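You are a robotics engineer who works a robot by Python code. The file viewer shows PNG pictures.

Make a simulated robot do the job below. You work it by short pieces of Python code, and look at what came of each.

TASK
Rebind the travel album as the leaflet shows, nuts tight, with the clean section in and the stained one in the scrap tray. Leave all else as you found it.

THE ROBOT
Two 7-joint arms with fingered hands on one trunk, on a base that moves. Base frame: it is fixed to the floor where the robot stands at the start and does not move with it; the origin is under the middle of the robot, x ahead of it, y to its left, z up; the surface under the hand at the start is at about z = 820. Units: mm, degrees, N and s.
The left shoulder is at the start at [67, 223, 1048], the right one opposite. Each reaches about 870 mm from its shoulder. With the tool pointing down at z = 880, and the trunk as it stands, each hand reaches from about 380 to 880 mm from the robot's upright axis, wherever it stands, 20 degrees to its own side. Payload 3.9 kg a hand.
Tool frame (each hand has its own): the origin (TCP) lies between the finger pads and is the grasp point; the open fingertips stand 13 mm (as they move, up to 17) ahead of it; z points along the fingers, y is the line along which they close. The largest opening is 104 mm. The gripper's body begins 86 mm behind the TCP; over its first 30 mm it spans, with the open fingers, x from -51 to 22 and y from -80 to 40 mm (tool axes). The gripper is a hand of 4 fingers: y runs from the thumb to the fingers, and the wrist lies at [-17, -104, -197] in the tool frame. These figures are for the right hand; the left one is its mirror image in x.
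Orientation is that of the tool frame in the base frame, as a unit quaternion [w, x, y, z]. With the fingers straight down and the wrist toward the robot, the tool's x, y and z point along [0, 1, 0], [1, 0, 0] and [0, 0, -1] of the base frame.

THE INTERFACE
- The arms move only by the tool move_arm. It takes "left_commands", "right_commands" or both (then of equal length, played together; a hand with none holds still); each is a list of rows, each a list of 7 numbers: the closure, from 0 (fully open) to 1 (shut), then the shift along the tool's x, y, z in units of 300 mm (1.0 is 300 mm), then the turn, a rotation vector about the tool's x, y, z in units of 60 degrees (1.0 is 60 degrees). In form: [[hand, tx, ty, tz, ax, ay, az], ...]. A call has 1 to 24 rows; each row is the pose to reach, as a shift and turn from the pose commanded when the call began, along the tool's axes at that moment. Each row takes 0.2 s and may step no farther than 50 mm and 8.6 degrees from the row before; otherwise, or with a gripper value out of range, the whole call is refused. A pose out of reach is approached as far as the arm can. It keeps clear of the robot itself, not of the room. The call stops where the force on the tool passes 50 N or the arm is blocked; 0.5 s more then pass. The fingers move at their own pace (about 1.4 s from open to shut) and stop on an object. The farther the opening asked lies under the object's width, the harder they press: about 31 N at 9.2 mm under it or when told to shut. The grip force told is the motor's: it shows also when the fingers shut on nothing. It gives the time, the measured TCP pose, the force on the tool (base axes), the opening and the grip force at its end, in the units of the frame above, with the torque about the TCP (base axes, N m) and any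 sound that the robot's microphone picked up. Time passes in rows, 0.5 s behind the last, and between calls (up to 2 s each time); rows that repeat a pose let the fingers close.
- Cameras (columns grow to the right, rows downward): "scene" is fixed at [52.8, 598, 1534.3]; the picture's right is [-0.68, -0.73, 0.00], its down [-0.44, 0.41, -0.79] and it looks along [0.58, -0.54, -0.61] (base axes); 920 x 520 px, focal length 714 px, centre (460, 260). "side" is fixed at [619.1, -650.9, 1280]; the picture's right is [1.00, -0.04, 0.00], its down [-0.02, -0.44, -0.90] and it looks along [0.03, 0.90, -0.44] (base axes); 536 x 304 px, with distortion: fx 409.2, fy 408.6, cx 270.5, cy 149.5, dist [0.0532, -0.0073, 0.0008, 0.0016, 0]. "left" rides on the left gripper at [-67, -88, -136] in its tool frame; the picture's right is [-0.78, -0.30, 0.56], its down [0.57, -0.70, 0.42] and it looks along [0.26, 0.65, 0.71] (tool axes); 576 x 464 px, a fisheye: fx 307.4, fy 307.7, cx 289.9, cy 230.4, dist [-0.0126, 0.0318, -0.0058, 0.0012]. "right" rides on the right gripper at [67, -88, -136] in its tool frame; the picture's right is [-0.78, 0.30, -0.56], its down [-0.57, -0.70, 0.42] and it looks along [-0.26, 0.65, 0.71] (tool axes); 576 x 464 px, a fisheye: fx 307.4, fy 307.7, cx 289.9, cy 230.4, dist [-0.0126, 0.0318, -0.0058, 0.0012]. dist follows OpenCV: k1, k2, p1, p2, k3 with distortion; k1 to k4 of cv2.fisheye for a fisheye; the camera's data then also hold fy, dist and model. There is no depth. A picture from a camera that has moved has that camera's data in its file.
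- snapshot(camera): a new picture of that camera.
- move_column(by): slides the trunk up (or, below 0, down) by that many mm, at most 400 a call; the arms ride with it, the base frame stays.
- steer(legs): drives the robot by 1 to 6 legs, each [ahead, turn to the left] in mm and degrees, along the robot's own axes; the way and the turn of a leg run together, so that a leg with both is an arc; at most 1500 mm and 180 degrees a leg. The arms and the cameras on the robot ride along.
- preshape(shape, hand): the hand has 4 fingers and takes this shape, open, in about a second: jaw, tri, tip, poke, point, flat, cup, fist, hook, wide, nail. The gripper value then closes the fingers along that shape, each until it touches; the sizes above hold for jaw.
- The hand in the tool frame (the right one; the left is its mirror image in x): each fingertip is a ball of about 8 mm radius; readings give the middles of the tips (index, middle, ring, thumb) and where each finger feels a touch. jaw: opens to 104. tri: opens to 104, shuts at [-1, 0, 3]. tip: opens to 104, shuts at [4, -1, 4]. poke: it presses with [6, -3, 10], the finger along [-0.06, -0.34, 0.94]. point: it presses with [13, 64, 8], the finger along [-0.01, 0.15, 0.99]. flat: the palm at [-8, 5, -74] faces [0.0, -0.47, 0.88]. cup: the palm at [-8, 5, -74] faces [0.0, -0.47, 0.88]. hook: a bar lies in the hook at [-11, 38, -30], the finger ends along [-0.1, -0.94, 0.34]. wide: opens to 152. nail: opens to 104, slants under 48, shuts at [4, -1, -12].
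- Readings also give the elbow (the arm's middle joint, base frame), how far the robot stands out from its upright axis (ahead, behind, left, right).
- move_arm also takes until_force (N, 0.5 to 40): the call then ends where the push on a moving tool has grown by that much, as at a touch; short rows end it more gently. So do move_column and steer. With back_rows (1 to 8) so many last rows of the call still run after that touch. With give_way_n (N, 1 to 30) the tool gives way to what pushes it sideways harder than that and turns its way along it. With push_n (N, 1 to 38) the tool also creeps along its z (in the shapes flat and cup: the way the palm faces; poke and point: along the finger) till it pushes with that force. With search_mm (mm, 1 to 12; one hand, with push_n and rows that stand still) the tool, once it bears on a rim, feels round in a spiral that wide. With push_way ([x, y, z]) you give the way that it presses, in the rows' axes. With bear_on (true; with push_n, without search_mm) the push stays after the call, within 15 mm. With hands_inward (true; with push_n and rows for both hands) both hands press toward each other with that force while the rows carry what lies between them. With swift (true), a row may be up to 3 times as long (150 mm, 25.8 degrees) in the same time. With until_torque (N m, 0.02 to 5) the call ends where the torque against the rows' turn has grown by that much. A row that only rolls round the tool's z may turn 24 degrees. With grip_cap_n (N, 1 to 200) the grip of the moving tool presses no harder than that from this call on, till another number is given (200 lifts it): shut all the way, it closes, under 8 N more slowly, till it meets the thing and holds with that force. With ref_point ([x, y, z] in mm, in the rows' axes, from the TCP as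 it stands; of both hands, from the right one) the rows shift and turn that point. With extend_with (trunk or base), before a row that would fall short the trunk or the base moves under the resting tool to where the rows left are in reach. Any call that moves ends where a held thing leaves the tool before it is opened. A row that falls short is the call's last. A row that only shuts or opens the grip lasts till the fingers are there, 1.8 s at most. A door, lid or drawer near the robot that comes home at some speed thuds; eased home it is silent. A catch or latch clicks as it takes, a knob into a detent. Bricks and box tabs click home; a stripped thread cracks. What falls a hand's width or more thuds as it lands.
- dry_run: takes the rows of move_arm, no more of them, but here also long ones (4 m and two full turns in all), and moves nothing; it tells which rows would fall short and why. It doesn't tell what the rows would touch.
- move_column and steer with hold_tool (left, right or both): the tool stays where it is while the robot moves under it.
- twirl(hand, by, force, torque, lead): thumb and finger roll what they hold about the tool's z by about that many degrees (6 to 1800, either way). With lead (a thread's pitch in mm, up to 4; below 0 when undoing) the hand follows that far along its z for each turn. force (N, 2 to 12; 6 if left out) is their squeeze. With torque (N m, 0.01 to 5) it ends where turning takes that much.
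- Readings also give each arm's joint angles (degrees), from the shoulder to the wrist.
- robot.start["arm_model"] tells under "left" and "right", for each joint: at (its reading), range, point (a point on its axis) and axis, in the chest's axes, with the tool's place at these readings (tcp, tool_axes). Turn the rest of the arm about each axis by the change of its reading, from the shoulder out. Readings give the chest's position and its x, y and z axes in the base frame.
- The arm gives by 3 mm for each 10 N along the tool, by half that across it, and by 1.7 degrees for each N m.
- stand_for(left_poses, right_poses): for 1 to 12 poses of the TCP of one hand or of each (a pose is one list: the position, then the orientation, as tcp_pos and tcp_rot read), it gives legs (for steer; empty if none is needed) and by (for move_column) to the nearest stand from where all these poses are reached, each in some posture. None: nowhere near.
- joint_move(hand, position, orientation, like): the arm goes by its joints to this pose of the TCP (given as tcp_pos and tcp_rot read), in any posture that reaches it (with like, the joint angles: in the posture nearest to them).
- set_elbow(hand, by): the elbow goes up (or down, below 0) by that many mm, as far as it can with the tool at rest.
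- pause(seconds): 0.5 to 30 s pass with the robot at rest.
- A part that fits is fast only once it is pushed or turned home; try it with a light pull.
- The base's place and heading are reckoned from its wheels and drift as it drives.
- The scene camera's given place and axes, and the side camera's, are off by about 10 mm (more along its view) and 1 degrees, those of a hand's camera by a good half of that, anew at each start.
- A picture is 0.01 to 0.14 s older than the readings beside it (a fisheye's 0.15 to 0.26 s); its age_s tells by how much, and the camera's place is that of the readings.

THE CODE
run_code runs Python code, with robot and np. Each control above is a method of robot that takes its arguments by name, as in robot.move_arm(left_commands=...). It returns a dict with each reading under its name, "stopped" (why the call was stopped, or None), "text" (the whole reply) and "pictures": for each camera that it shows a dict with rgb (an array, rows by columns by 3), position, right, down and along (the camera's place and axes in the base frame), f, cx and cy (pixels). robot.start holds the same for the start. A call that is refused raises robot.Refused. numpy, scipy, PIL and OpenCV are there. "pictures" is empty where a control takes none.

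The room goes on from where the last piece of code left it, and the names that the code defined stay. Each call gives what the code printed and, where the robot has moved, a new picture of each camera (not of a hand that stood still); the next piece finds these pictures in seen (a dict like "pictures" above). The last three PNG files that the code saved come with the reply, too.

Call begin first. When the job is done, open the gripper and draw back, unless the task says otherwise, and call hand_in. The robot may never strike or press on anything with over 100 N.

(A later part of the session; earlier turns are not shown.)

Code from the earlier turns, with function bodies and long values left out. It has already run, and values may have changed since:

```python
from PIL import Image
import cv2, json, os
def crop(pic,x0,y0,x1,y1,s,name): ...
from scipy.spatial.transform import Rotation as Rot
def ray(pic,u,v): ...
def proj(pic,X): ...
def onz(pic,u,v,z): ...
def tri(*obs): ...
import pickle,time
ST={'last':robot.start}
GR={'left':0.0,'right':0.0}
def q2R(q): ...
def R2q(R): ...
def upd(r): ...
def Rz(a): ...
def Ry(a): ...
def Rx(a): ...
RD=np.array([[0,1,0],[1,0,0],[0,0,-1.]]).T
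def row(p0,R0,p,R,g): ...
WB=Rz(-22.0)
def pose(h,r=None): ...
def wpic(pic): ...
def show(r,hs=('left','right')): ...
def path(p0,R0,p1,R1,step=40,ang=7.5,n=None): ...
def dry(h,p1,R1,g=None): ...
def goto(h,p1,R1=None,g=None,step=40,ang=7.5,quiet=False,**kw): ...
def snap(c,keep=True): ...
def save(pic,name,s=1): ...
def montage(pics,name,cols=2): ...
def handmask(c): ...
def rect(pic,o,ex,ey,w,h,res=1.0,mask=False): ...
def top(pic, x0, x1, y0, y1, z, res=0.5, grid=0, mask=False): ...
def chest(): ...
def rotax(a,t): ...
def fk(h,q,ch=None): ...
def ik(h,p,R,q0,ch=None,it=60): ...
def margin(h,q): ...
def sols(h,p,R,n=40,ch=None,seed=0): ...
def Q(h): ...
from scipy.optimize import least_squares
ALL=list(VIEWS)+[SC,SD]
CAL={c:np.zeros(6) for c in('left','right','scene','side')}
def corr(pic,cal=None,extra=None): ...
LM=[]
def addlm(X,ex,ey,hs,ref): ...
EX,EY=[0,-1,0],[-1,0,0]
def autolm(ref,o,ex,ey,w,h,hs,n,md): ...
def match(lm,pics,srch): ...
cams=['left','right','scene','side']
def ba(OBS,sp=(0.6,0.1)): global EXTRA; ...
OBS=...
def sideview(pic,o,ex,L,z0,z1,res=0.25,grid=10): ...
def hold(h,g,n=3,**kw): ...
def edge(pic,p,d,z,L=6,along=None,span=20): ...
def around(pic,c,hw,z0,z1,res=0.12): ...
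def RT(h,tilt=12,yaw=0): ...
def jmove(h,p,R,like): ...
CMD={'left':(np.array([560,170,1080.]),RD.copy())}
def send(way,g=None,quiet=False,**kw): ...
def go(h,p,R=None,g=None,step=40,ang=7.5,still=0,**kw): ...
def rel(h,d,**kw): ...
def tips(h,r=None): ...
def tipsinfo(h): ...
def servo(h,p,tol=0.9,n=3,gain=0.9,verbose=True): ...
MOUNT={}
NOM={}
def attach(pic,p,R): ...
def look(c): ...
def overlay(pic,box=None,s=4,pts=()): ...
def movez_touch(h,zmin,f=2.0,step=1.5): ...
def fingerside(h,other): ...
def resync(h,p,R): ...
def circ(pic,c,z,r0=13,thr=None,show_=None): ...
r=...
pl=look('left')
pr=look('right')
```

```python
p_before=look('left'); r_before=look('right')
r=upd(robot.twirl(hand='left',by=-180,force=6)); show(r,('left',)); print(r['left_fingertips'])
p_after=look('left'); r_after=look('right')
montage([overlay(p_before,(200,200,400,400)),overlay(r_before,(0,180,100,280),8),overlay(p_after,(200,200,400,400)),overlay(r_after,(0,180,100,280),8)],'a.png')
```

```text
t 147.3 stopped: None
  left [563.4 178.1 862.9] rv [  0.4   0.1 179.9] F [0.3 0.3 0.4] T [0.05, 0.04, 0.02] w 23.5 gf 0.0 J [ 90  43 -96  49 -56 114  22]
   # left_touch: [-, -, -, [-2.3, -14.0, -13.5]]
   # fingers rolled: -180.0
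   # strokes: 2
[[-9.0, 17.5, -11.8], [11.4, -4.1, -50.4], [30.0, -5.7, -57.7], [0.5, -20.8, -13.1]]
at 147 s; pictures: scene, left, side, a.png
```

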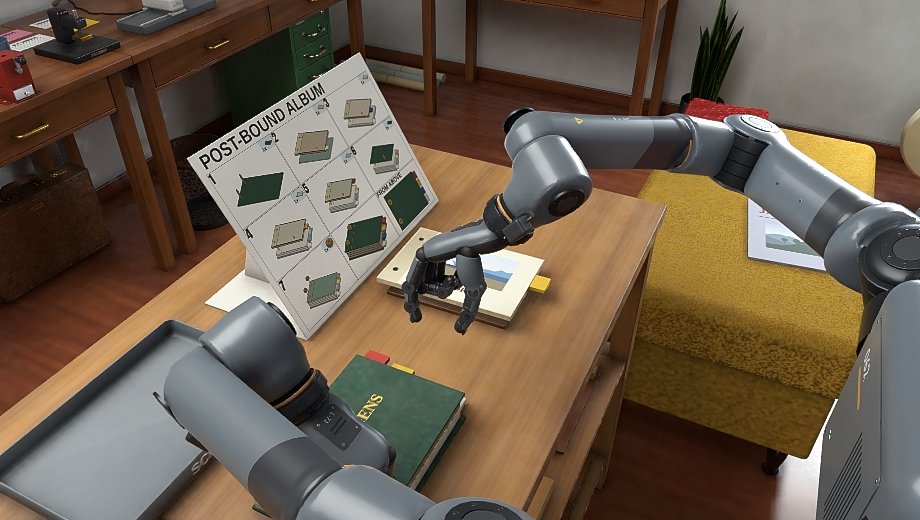

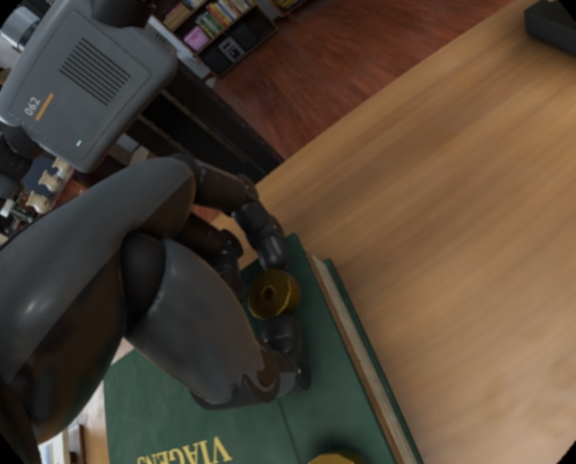

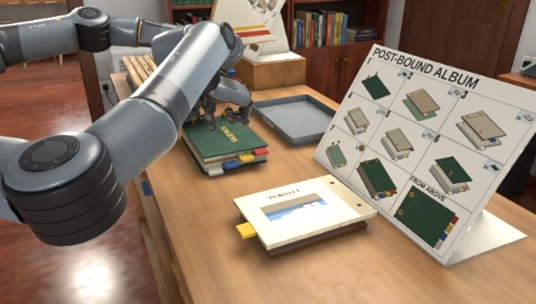

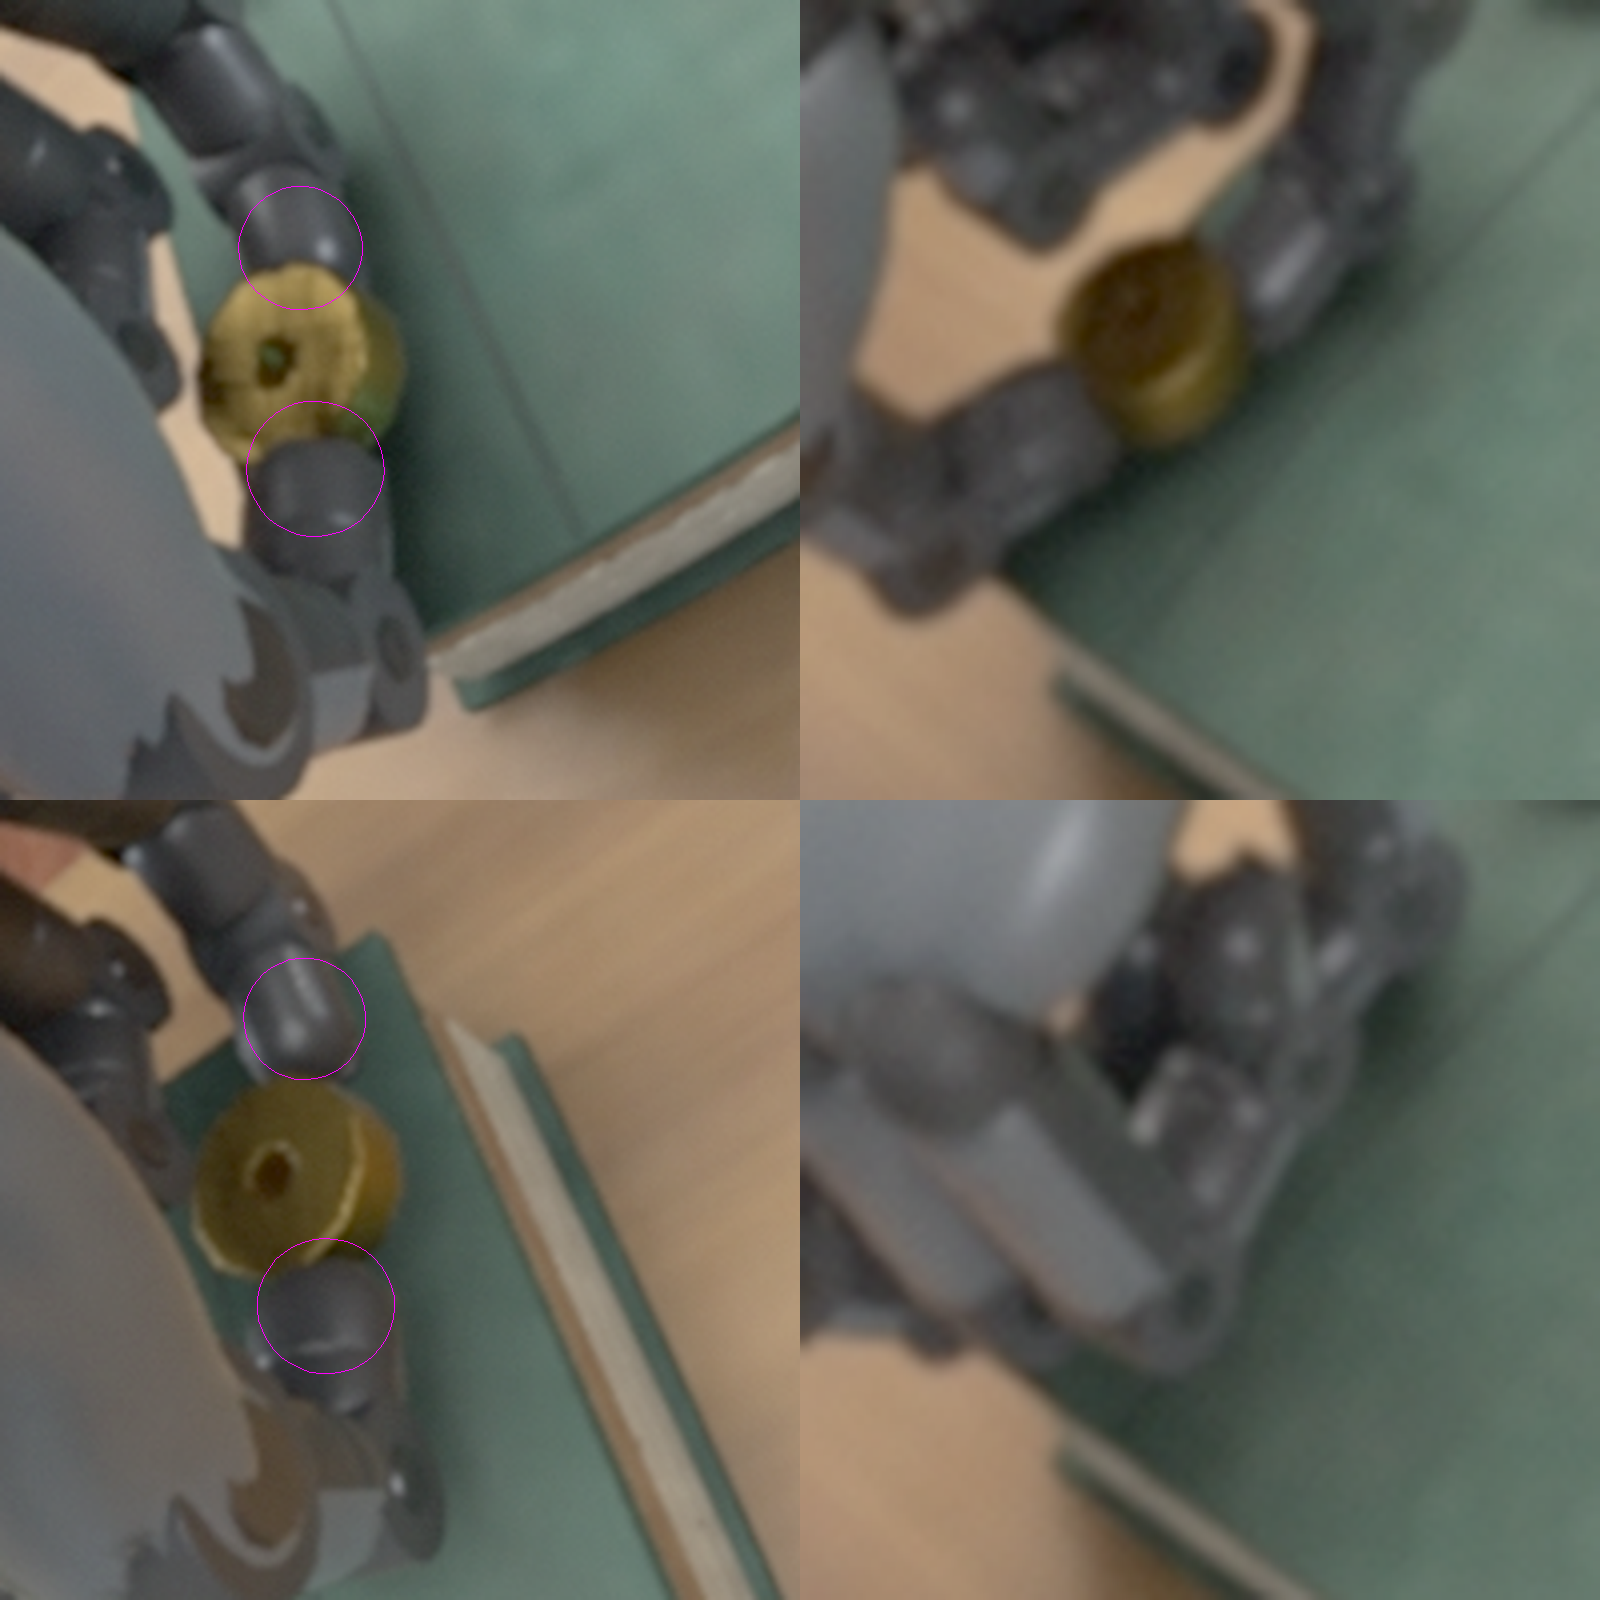

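```python
print(ST['last']['text'])
for z in (879.5,881,883):
    print(z,circ(p_before,(561,177.5),z),circ(p_after,(561,181),z),p_before['tcp'][0],p_after['tcp'][0])
montage([top(p,520,680,140,225,z,0.2,10) for p,z in ((p_before,879.5),(p_after,879.5),(p_before,866),(p_after,866))],'a.png',4)
```

```text
t: 147.3
left_tcp_pos: [455.6, 376.2, 862.9]
left_tcp_rot: [0.002, 0.828, -0.56, -0.001]
left_wrist_force: [0.2, 0.4, 0.4]
left_mean force: [0.91, -0.45, -0.4]
left_wrist_torque: [0.03, 0.05, 0.02]
left_grip_width: 23.5
left_grip_force: 0.0
left_shape: nail
left_fingertips: [[-9.0, 17.5, -11.8], [11.4, -4.1, -50.4], [30.0, -5.7, -57.7], [0.5, -20.8, -13.1]]
left_touch: [-, -, -, [-2.3, -14.0, -13.5]]
left_joint angles: [90.3, 42.9, -96.1, 49.1, -56.1, 113.9, 22.5]
left_elbow: [220.5, 430.0, 1098.9]
right_tcp_pos: [560.4, 161.7, 950.1]
right_tcp_rot: [-0.144, 0.551, 0.817, 0.095]
right_wrist_force: [-0.3, -0.3, 0.0]
right_mean force: [0.01, 0.12, 0.06]
right_wrist_torque: [0.0, 0.0, -0.02]
right_grip_width: 41.8
right_grip_force: 0.0
right_shape: tip
right_fingertips: [[9.4, 27.7, 4.0], [-10.5, -3.0, -46.3], [-30.4, -7.5, -53.0], [0.0, -30.0, 2.6]]
right_joint angles: [69.3, 65.1, -49.6, 103.3, -106.8, 67.1, -119.3]
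right_elbow: [434.3, -284.7, 1070.0]
trunk travel left (down, up): [-498.0, 442.0]
robot x, y, heading: [-0.6, -0.5, 22.0]
stands out: [736.0, 243.0, 386.0, 500.0]
chest position: [1.1, -1.1, 1051.5]
chest axes: [[0.9267, 0.3758, -0.0003], [-0.3758, 0.9267, 0.0], [0.0003, 0.0001, 1.0]]
fingers rolled: -180.0
strokes: 2
879.5 [559.1 178.8  12.2] [562.  185.   12.4] [562.8 181.1 860.7] [563.7 177.1 861.9]
881 [558.  177.9  12.1] [569.  178.6  13. ] [562.8 181.1 860.7] [563.7 177.1 861.9]
883 [556.6 176.8  11.9] [560.2 186.3  10.5] [562.8 181.1 860.7] [563.7 177.1 861.9]
at 147 s; pictures: a.png
```

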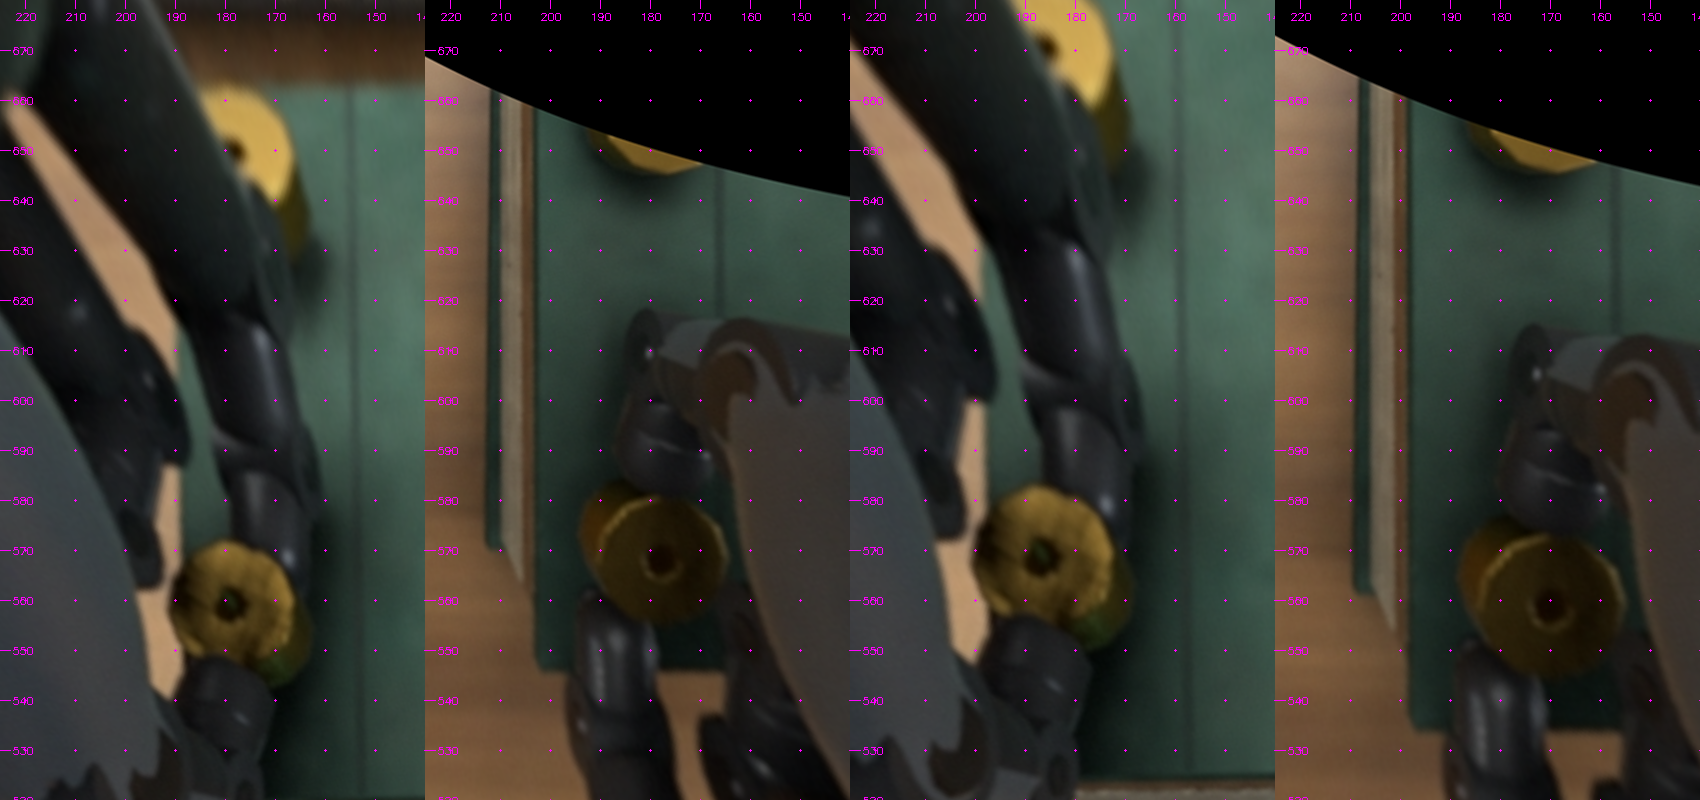

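```python
r=upd(robot.twirl(hand='left',by=-360,force=6,lead=-2.5)); show(r,('left',)); print(r['left_fingertips'])
p_after=look('left'); r_after=look('right')
montage([overlay(p_after,(200,200,400,400)),overlay(r_after,(0,150,130,280),6)[:780,:780].repeat(1,0) if False else cv2.resize(overlay(r_after,(0,150,130,280),6),(800,800))],'a.png')
montage([top(p,520,680,140,225,z,0.2,10) for p,z in ((p_after,879.5),(p_after,866))],'b.png',2)
```

```text
t 181.8 stopped: None
  left [564.5 180.9 865.8] rv [  -0.3    0.7 -180. ] F [-0.4  0.7 -0.6] T [-0.01, -0.01, -0.02] w 27.3 gf 0.0 J [ 92  43 -98  49 -55 114  22]
   # fingers rolled: -360.0
   # strokes: 4
[[-8.2, 21.3, -11.1], [10.9, -3.9, -46.3], [30.3, -7.0, -54.2], [-0.3, -23.4, -12.5]]
at 182 s; pictures: scene, left, side, a.png, b.png
```

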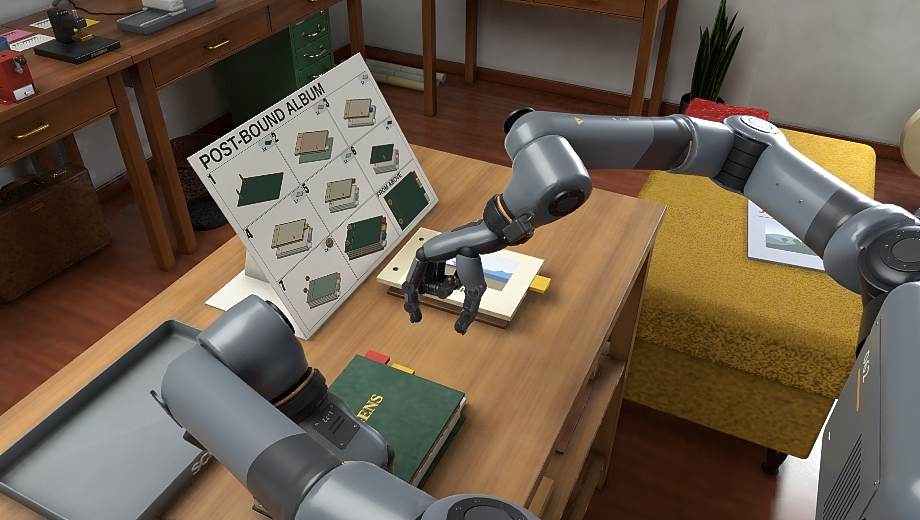

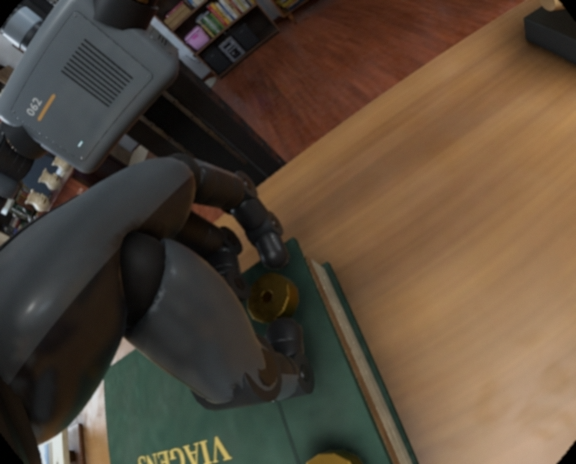

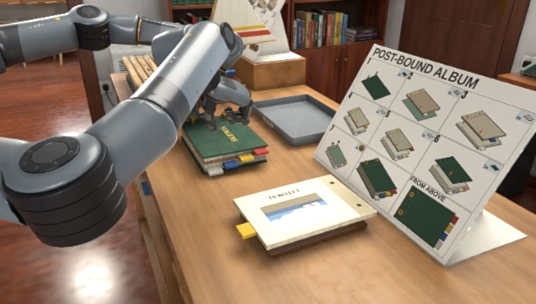

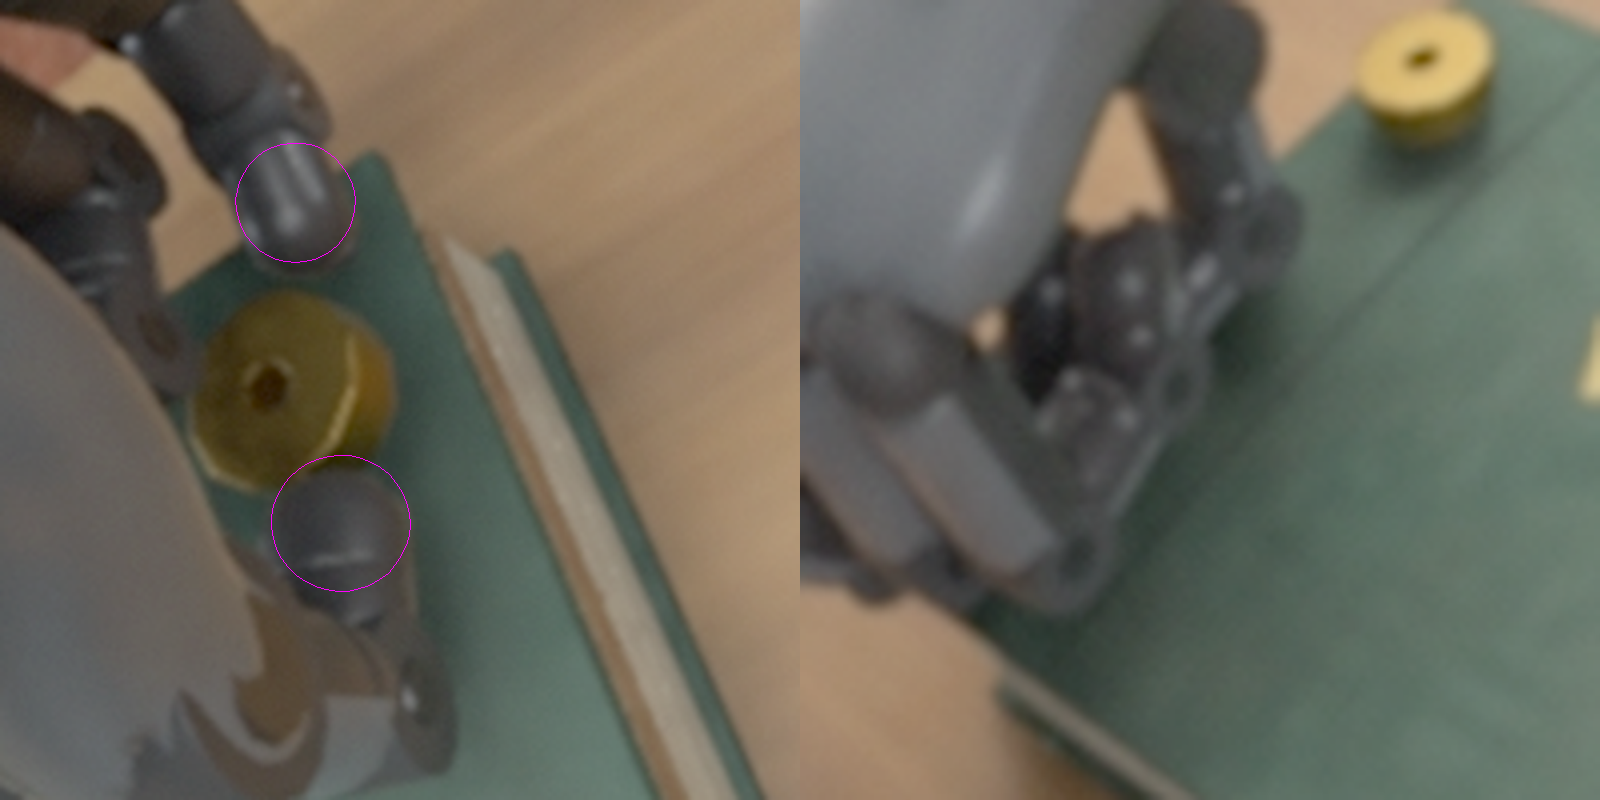

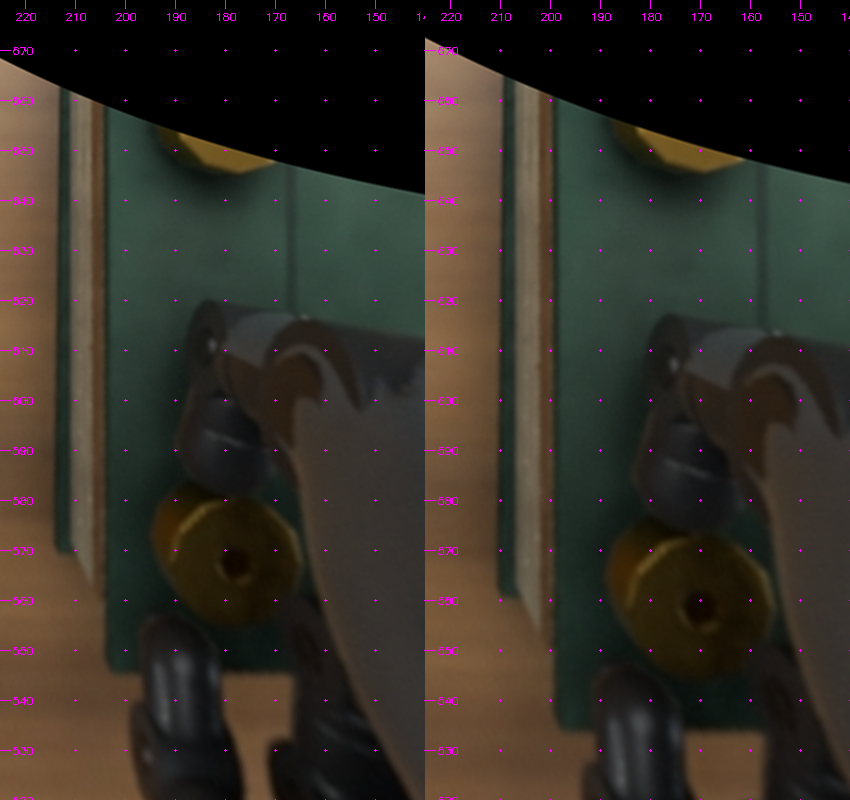

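```python
t0=time.time()
CMD['left']=pose('left'); GR['left']=0.6
hold('left',0.6,3)
rel('left',[0,0,50],step=15,quiet=True)
resync('left',[565,150,930],Rz(170)@RD)
V2=[snap('left',False)]
for p,yaw in (([565,60,950],150),([560,30,950],120),([540,60,940],85),([540,120,930],45),([560,200,920],0),([600,230,910],-30)):
    go('left',p,Rz(yaw)@RD,still=2,quiet=True); V2.append(snap('left',False))
montage(V2,'a.png',4); print(time.time()-t0, ST['last']['t'])
```

```text
t 185.2 stopped: None
  left [565.6 149.8 928.4] rv [ -0.    0.4 170. ] F [-0.1 -0.4  0.1] T [-0.04, 0.01, 0.01] w 41.4 gf 0.1 J [ 108   38 -119   49  -40  115   11]
   err [ 0.6 -0.2 -1.6]
t 189.2 stopped: None
  left [545.   51.  944.4] rv [-0.2 -0.1 95.2] F [-0.6  0.2  0.4] T [-0.01, 0.0, 0.01] w 41.4 gf 0.0 J [ 130   26 -127   70  -55   98  -42]
   # left hand out of reach, approached as far as the arm can: row 4 (row 4: the arm would meet the other arm; short by 4.0 mm and 3.0 degrees)
   err left [0. 0. 0.]
t 189.6 stopped: None
  left [545.8  49.6 943.3] rv [-0.3 -0.  95.4] F [-0.6 -0.1  0.5] T [0.02, 0.0, 0.0] w 41.4 gf 0.1 J [ 130   26 -127   69  -55   98  -42]
   # left hand out of reach, approached as far as the arm can: row 1 (row 1: the arm would meet the other arm; short by 10.0 mm and 7.0 degrees)
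   err left [0. 0. 0.]
t 190.2 stopped: None
  left [546.2  51.  942.3] rv [-0.2 -0.1 95. ] F [ 0.3 -1.  -0.5] T [0.0, 0.01, -0.04] w 41.4 gf 0.0 J [ 130   26 -127   70  -55   98  -42]
   # left hand out of reach, approached as far as the arm can: row 1 (row 1: the arm would meet the other arm; short by 12.0 mm and 7.0 degrees)
   err left [0. 0. 0.]
t 190.5 stopped: None
  left [546.5  50.9 942. ] rv [-0.2 -0.1 95. ] F [ 0.3 -0.4  0.2] T [-0.02, -0.02, -0.01] w 41.4 gf 0.1 J [ 130   26 -127   70  -55   98  -42]
   # left hand out of reach, approached as far as the arm can: row 1 (row 1: the arm would meet the other arm; short by 10.0 mm and 7.0 degrees)
   err left [0. 0. 0.]
31.305606842041016 190.5
at 191 s; pictures: scene, left, side
```

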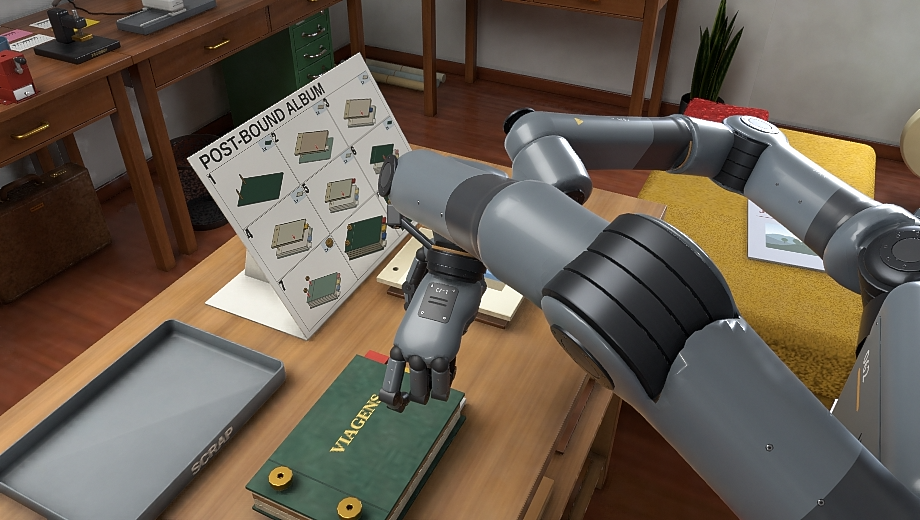

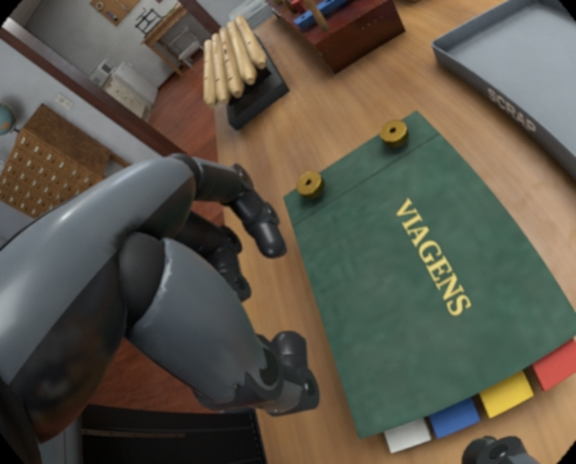

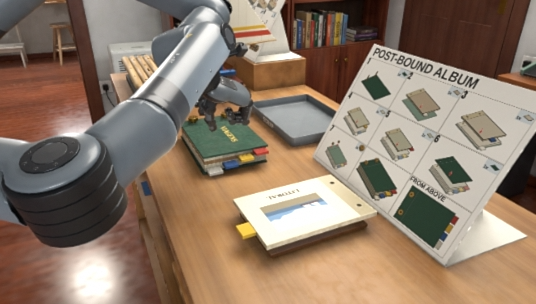

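```python
V2=V2[:4]
go('left',[546,110,945],still=0)
go('right',[580,-300,980],Rz(-15)@RT('right',10),still=1)
for p,yaw in (([540,100,940],70),([540,150,930],40),([560,200,920],0),([600,250,910],-25)):
    r=go('left',p,Rz(yaw)@RD,still=2); V2.append(snap('left',False))
for v in V2: v['cam']='left'
montage([top(attach(v,*v['tcp']),500,700,-60,220,866,0.6,20) for v in V2],'a.png',4)
```

```text
t 191.4 stopped: None
  left [545.9 109.8 945.6] rv [-0.3 -0.  95. ] F [-0.1 -1.   0.1] T [0.03, -0.02, 0.01] w 41.4 gf 0.1 J [ 132   35 -131   78  -58   94  -44]
   err left [-0.1 -0.2  0.6]
t 193.4 stopped: None
  right [ 580.3 -300.4  977.6] rv [  9.7  -1.4 -15. ] F [ 0.3 -0.2  0.3] T [0.0, 0.0, 0.01] w 41.8 gf 0.1 J [  59   94  -43  101  -95   67 -135]
   err right [ 0.3 -0.4 -2.4]
t 194.9 stopped: None
  left [540.4  99.1 939.7] rv [ 0.1  0.2 69.9] F [-0.2 -0.5  0.7] T [-0.01, 0.0, 0.01] w 41.4 gf 0.2 J [ 134   41 -125   89  -71   86  -57]
   err left [ 0.4 -0.9 -0.3]
t 196.5 stopped: None
  left [540.4 149.4 930.5] rv [ 0.4  0.3 40. ] F [-0.8 -0.4  0.7] T [-0.01, -0.01, 0.01] w 41.4 gf 0.1 J [ 134   60 -125  106  -88   71  -78]
   err left [ 0.4 -0.6  0.5]
t 198.5 stopped: None
  left [560.5 200.7 922.5] rv [0.1 0.1 0.2] F [ 0.6 -0.8  0.3] T [-0.0, 0.02, 0.03] w 41.4 gf 0.0 J [ 125   83 -122  109  -92   48 -129]
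   err left [0.5 0.7 2.5]
t 199.8 stopped: None
  left [590.8 238.8 913.1] rv [  0.    0.6 -19.4] F [-0.1  0.3 -0.7] T [0.01, -0.01, -0.02] w 41.4 gf 0.0 J [ 107   88 -110   98  -74   41 -172]
   # left hand out of reach, approached as far as the arm can: row 4 (row 4: joint 7 at its end (1 is at the shoulder); short by 14.0 mm and 5.0 degrees)
   err left [0. 0. 0.]
at 200 s; pictures: scene, right, left, side, a.png
```

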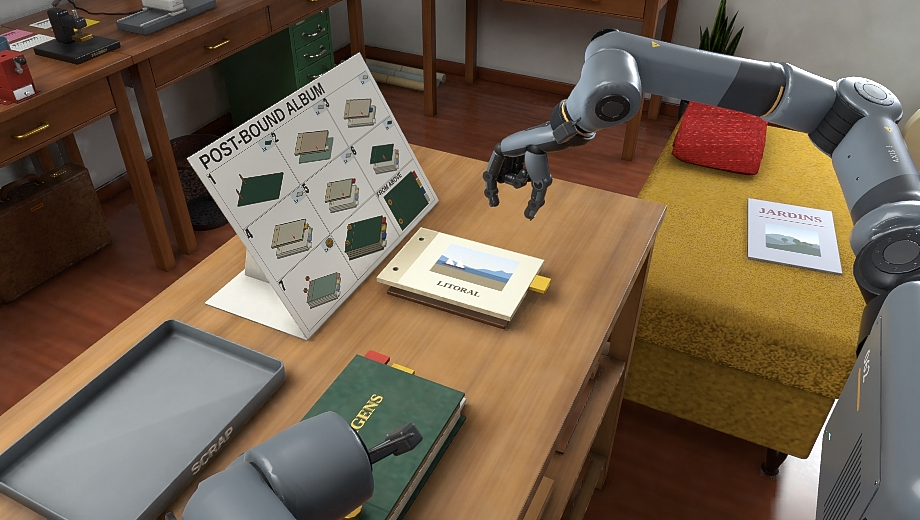

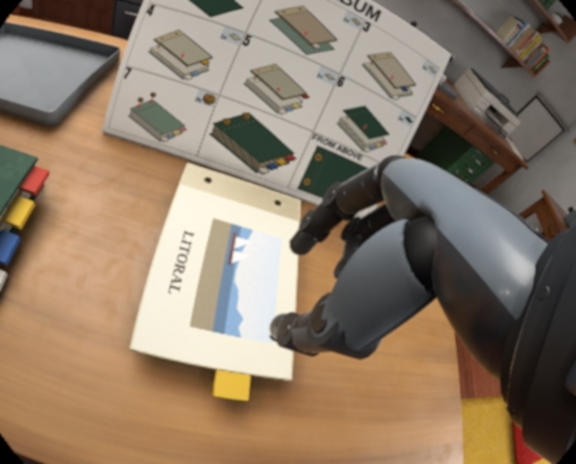

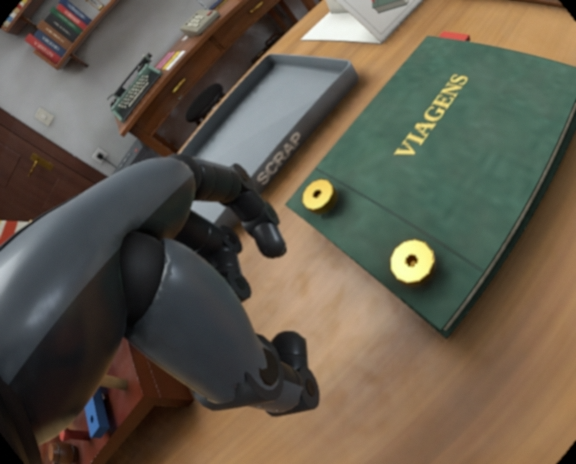

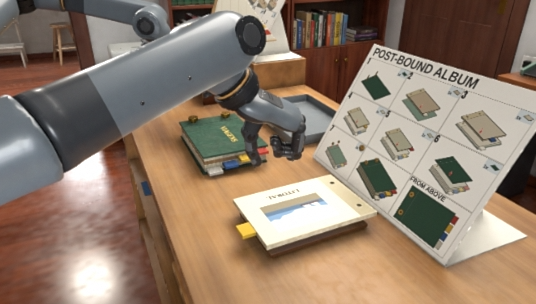

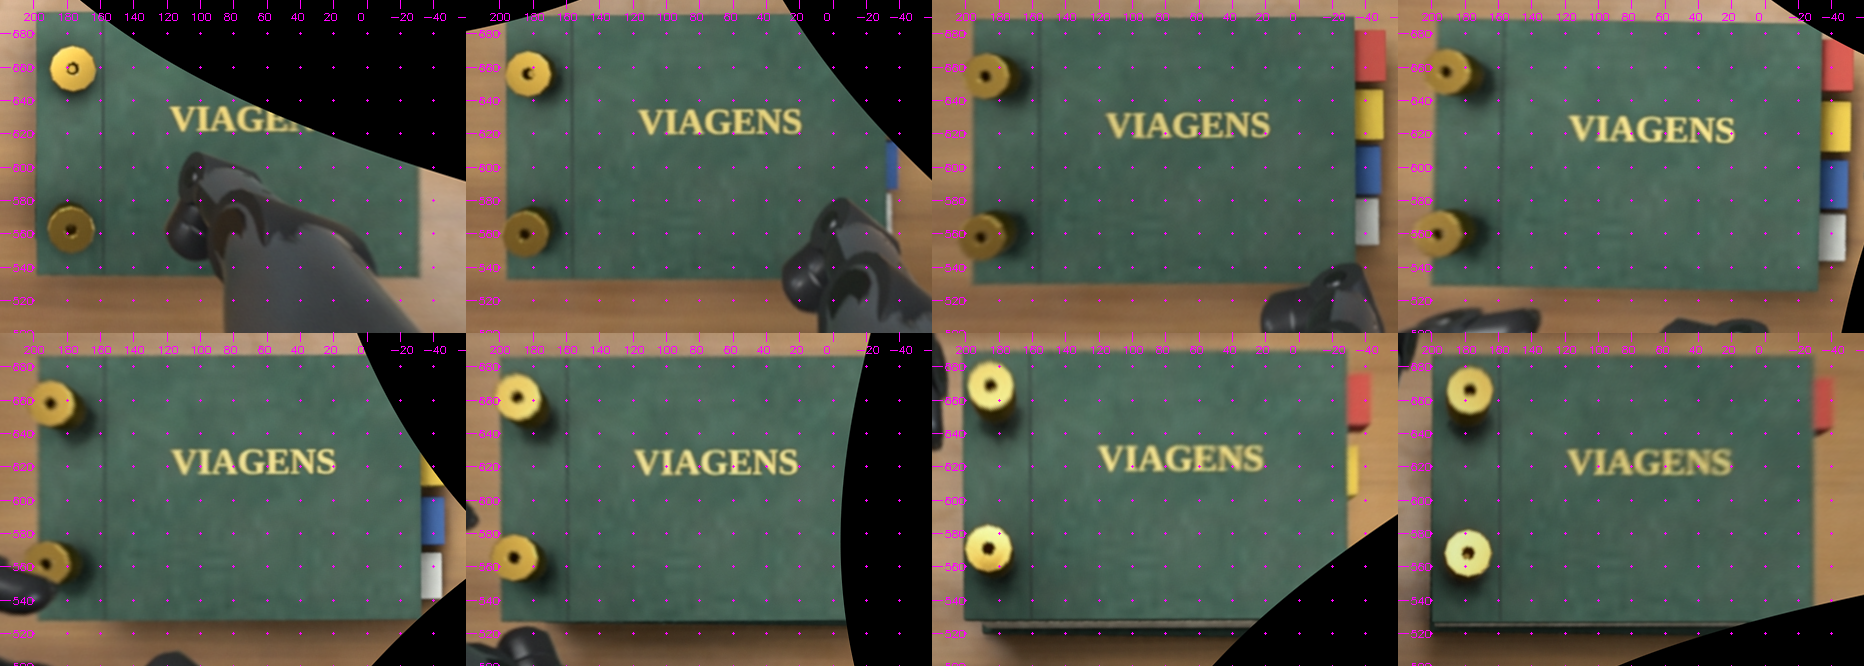

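```python
def avgpic(v):
    c=v['cam']; p1,R1=v['tcp']; R2=Rot.from_matrix(np.stack([v['right'],v['down'],v['along']],1)).as_matrix()@NOM[c][1].T
    R=Rot.from_matrix([R1,R2]).mean().as_matrix(); p=(p1+v['position']-R@NOM[c][0])/2
    d=dict(v); d['position']=p+R@NOM[c][0]; d['right'],d['down'],d['along']=(R@NOM[c][1]).T; d['tcp']=(p,R); return d
n_old=len(ALL); ALL0=ALL
ALL=[avgpic(v) if v['cam'] in NOM else v for v in ALL0]+[avgpic(v) for v in V2]
EXTRA=np.zeros((len(ALL),6)); nL=len(LM); ref=n_old+6
for y in (102,70,38): addlm([623,y,866],EX,EY,20,ref)
addlm([688,200,866],EX,EY,9,ref); addlm([688,-30,866],EX,EY,12,n_old+3); addlm([529,-30,866],EX,EY,9,n_old+3); addlm([530,198,866],EX,EY,9,n_old+1)
pics=[corr(p) for p in ALL]
def match_sub(lm,idx,srch):
    l2=dict(lm); l2['ref']=idx.index(lm['ref']); o=match(l2,[pics[i] for i in idx],srch); return {idx[k]:v for k,v in o.items()}
OBS2=[match_sub(lm,list(range(n_old,len(ALL))),12) for lm in LM[nL:]]
print([sorted(o) for o in OBS2])
OBSA=OBS+OBS2
zprior={0:864.9,1:864.9,2:864.9,nL:864.9,nL+1:864.9,nL+2:864.9}
def ba2(OBS,sp=(0.9,0.13)):
    global EXTRA
    use=[k for k,o in enumerate(OBS) if len(o)>=3]; nv=len(ALL)
    byv=[[(a,OBS[k][i]) for a,k in enumerate(use) if i in OBS[k]] for i in range(nv)]
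    idx=[np.array([a for a,_ in b],int) for b in byv]; uv=[np.array([u for _,u in b]).reshape(-1,2) for b in byv]
    x0=np.r_[np.concatenate([CAL[c] for c in cams]),EXTRA.ravel(),np.concatenate([LM[k]['X'] for k in use])]
    sg=np.concatenate([[6,6,10]+[0.7]*3]*2+[[14]*3+[1.3]*3]*2+[[sp[0]]*3+[sp[1]]*3]*nv)
    zi=[use.index(k) for k in zprior if k in use]
    def f(x):
        X=x[24+6*nv:].reshape(-1,3); r=[]
        for i in range(nv):
            if len(idx[i]):
                c=cams.index(ALL[i]['cam']); r.append((proj(corr(ALL[i],x[6*c:6*c+6],x[24+6*i:30+6*i]),X[idx[i]])-uv[i]).ravel()/0.25)
        r=np.concatenate(r); r=np.sign(r)*np.sqrt(2*4*(np.sqrt(1+r*r/4)-1))
        return np.r_[r,x[:24+6*nv]/sg,(X[zi,2]-864.9)/0.6]
    s=least_squares(f,x0,max_nfev=15,x_scale='jac'); x=s.x
    for c in range(4): CAL[cams[c]]=x[6*c:6*c+6]
    EXTRA=x[24:24+6*nv].reshape(-1,6)
    for a,k in enumerate(use): LM[k]['X']=x[24+6*nv+3*a:27+6*nv+3*a]
    n=sum(len(i) for i in idx); cov=np.linalg.inv(s.jac.T@s.jac)
    print('obs',n,'med res px',np.median(np.abs(s.fun[:2*n]))*0.25)
    for c in range(4): print(cams[c],np.round(CAL[cams[c]],2).tolist(),'+-',np.round(np.sqrt(np.diag(cov))[6*c:6*c+6],2).tolist())
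ba2(OBSA)
print('extra sd',np.round(EXTRA.std(0),2).tolist()); print(np.round(EXTRA[n_old:],2).tolist())
for k in list(range(8))+list(range(nL,len(LM))): print(LM[k]['X'],len(OBSA[k]))
for c in NOM:
    old=MOUNT[c][0]; MOUNT[c]=(NOM[c][0]+NOM[c][1]@CAL[c][:3],NOM[c][1]@Rot.from_rotvec(np.radians(CAL[c][3:])).as_matrix()); print(c,old,MOUNT[c][0])
CP=[corr(p,None,e) for p,e in zip(ALL,EXTRA)]
```

```text
[[28, 29, 30, 31, 32, 33, 34], [28, 29, 30, 31, 32, 33, 34], [28, 29, 30, 31, 32, 33, 34], [27, 29, 30, 31, 32, 33], [30], [30], [27, 28, 29]]
obs 613 med res px 0.049801228033645985
left [0.56, -2.57, 13.94, -0.34, 0.23, 0.09] +- [0.5, 0.5, 0.64, 0.09, 0.09, 0.08]
right [-4.12, 1.55, -10.13, -0.7, -0.4, -0.52] +- [0.54, 0.58, 0.57, 0.08, 0.08, 0.08]
scene [3.24, -3.35, -2.97, 0.65, -0.31, -0.61] +- [1.7, 1.82, 1.67, 0.16, 0.15, 0.15]
side [-4.74, -7.47, -0.75, -0.31, 0.65, 0.24] +- [1.97, 1.94, 1.85, 0.17, 0.17, 0.16]
extra sd [0.69, 0.69, 0.65, 0.12, 0.13, 0.13]
[[-1.15, -0.81, 0.28, 0.05, -0.11, -0.04], [-1.12, -0.29, -0.4, 0.12, -0.01, 0.13], [-0.45, -0.98, -0.09, 0.11, 0.09, 0.01], [1.59, -0.53, 0.38, -0.22, -0.07, -0.32], [-0.05, 0.08, 0.23, 0.06, 0.04, 0.09], [0.65, 0.04, -0.19, 0.11, 0.08, 0.11], [0.97, -0.25, 0.09, -0.02, 0.11, -0.04], [-0.95, 0.48, 0.34, -0.03, -0.07, 0.0]]
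[614.7  57.8 865.2] 17
[614.9  25.8 865.3] 18
[615.   -6.2 865.3] 19
[680.1 -74.  863.5] 22
[653.8 136.1 878.6] 7
[558.9 136.2 878.4] 8
[ 744.5 -227.9  854.3] 9
[ 746.4 -317.3  854.2] 8
[624.1  99.2 864.8] 7
[624.1  67.3 864.8] 7
[624.1  35.4 864.8] 7
[689.5 197.  863.7] 6
[688. -30. 866.] 1
[529. -30. 866.] 1
[527.9 201.3 864.5] 3
left [ -65.2  -79.3 -128.5] [ -66.2  -77.5 -127.1]
right [  74.8  -98.5 -141.2] [  73.9  -97.4 -140.4]
at 200 s; pictures: none, as the robot has not moved
```

```python
def resync(h,p,R,like=None):
    like=Q(h) if like is None else like
    r=upd(robot.joint_move(hand=h,position=[float(x) for x in WB.T@np.array(p,float)],orientation=R2q(WB.T@R),like=[float(x) for x in like])); CMD[h]=(np.array(p,float),R.copy()); show(r,(h,)); print('   err',pose(h)[0]-CMD[h][0]); return r
LIKE_L=[60,76,-48,109,-112,74,-134]
go('left',[570,200,960],RD,quiet=True)
resync('left',[564,184,950],RD,LIKE_L)
# height of the near nut from the calibrated views
for nm,c in (('near',(563,180)),('far',(653,180))):
    obs=[]
    for i in (27,28,29,30,31,32,33,34):
        s=circ(CP[i],c,879.5); u=proj(CP[i],[s[0],s[1],879.5])[0]
        if 12<s[2]<13.6: obs.append((CP[i],u[0],u[1]))
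    print(nm,len(obs),tri(*obs))
go('left',[564,184,890],step=20,still=2)
pl=look('left'); print(pl['tcp'][0],circ(pl,(563,180),880.5))
```

```text
t 203.3 stopped: None
  left [563.9 183.6 949.8] rv [-0.1  0.1  0.2] F [-0.4  0.7  0.1] T [-0.01, -0.01, 0.02] w 41.4 gf 0.0 J [  66   77  -45  108 -108   78 -134]
   err [-0.1 -0.4 -0.2]
near 7 (array([565. , 179.9, 878.9]), [0.3, 0.2, 0.1, 1.2, 0.1, 0.3, 0.5])
far 8 (array([655.3, 178.6, 877.3]), [0.3, 0.3, 0.2, 1.0, 0.3, 0.1, 0.2, 0.2])
t 204.4 stopped: None
  left [565.3 183.9 888.4] rv [0.  0.2 0.2] F [-0.5 -0.4 -0.3] T [0.01, -0.01, -0.01] w 41.4 gf 0.1 J [  60   76  -48  110 -114   73 -131]
   err left [ 1.3 -0.1 -1.6]
[564.1 183.5 888.3] [563.9 179.9  12.2]
at 204 s; pictures: scene, left, side
```

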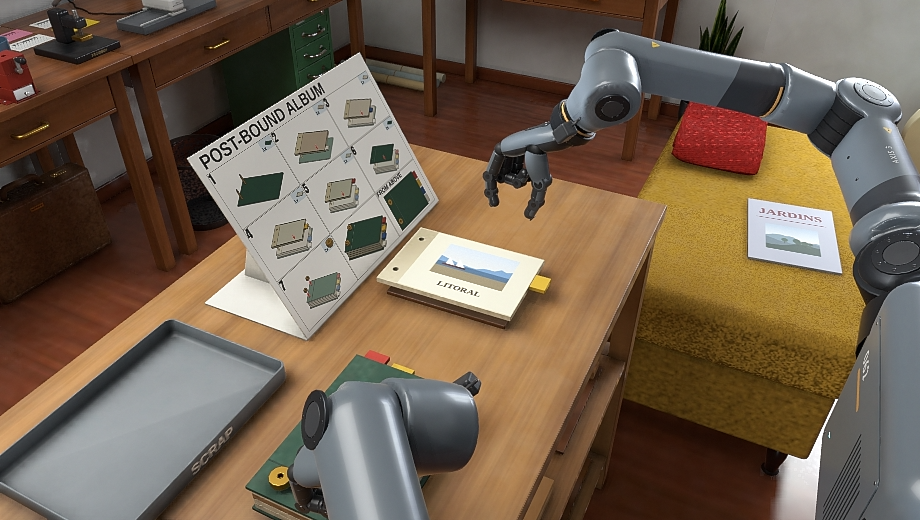

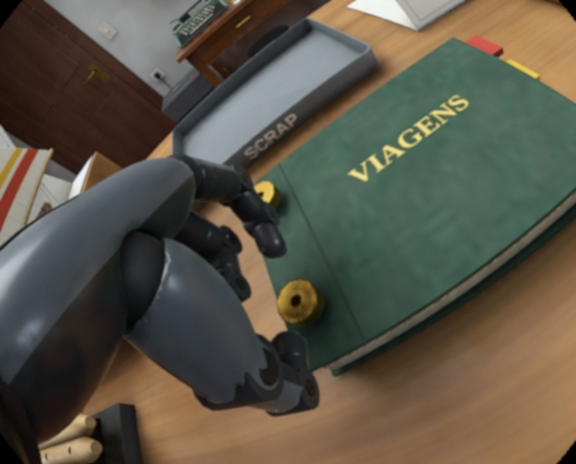

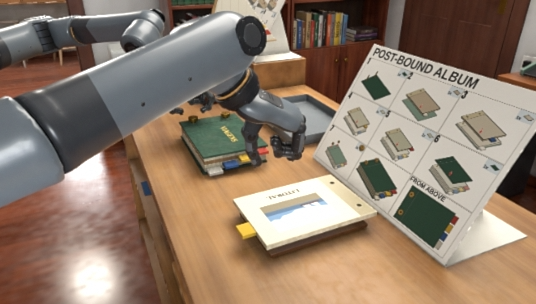

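```python
go('left',[566,185.2,863],step=6,still=2)
t0=time.time()
r=upd(robot.twirl(hand='left',by=-1080,force=6,lead=-1.0)); show(r,('left',)); print(r['left_fingertips'],time.time()-t0)
pl=look('left'); Image.fromarray(overlay(pl,(200,200,400,400))).save('a.png')
```

```text
t 205.9 stopped: None
  left [566.4 184.7 862.9] rv [0.  0.  0.2] F [-0.5  0.5 -0.2] T [0.01, -0.02, -0.02] w 41.4 gf 0.1 J [  58   75  -49  110 -117   70 -130]
   err left [ 0.4 -0.5 -0.1]
t 276.1 stopped: None
  left [565.9 178.6 868.4] rv [  -0.8    1.1 -169.5] F [ 1.1 -0.1  0.1] T [-0.01, 0.02, -0.02] w 29.0 gf 0.1 J [ 90  44 -96  48 -51 112  32]
   # fingers rolled: -730.0
   # strokes: 8
[[-8.4, 22.1, -11.0], [10.9, -3.9, -46.3], [29.9, -7.5, -54.7], [-0.2, -22.8, -12.8]] 106.38692116737366
at 276 s; pictures: scene, left, side, a.png
```

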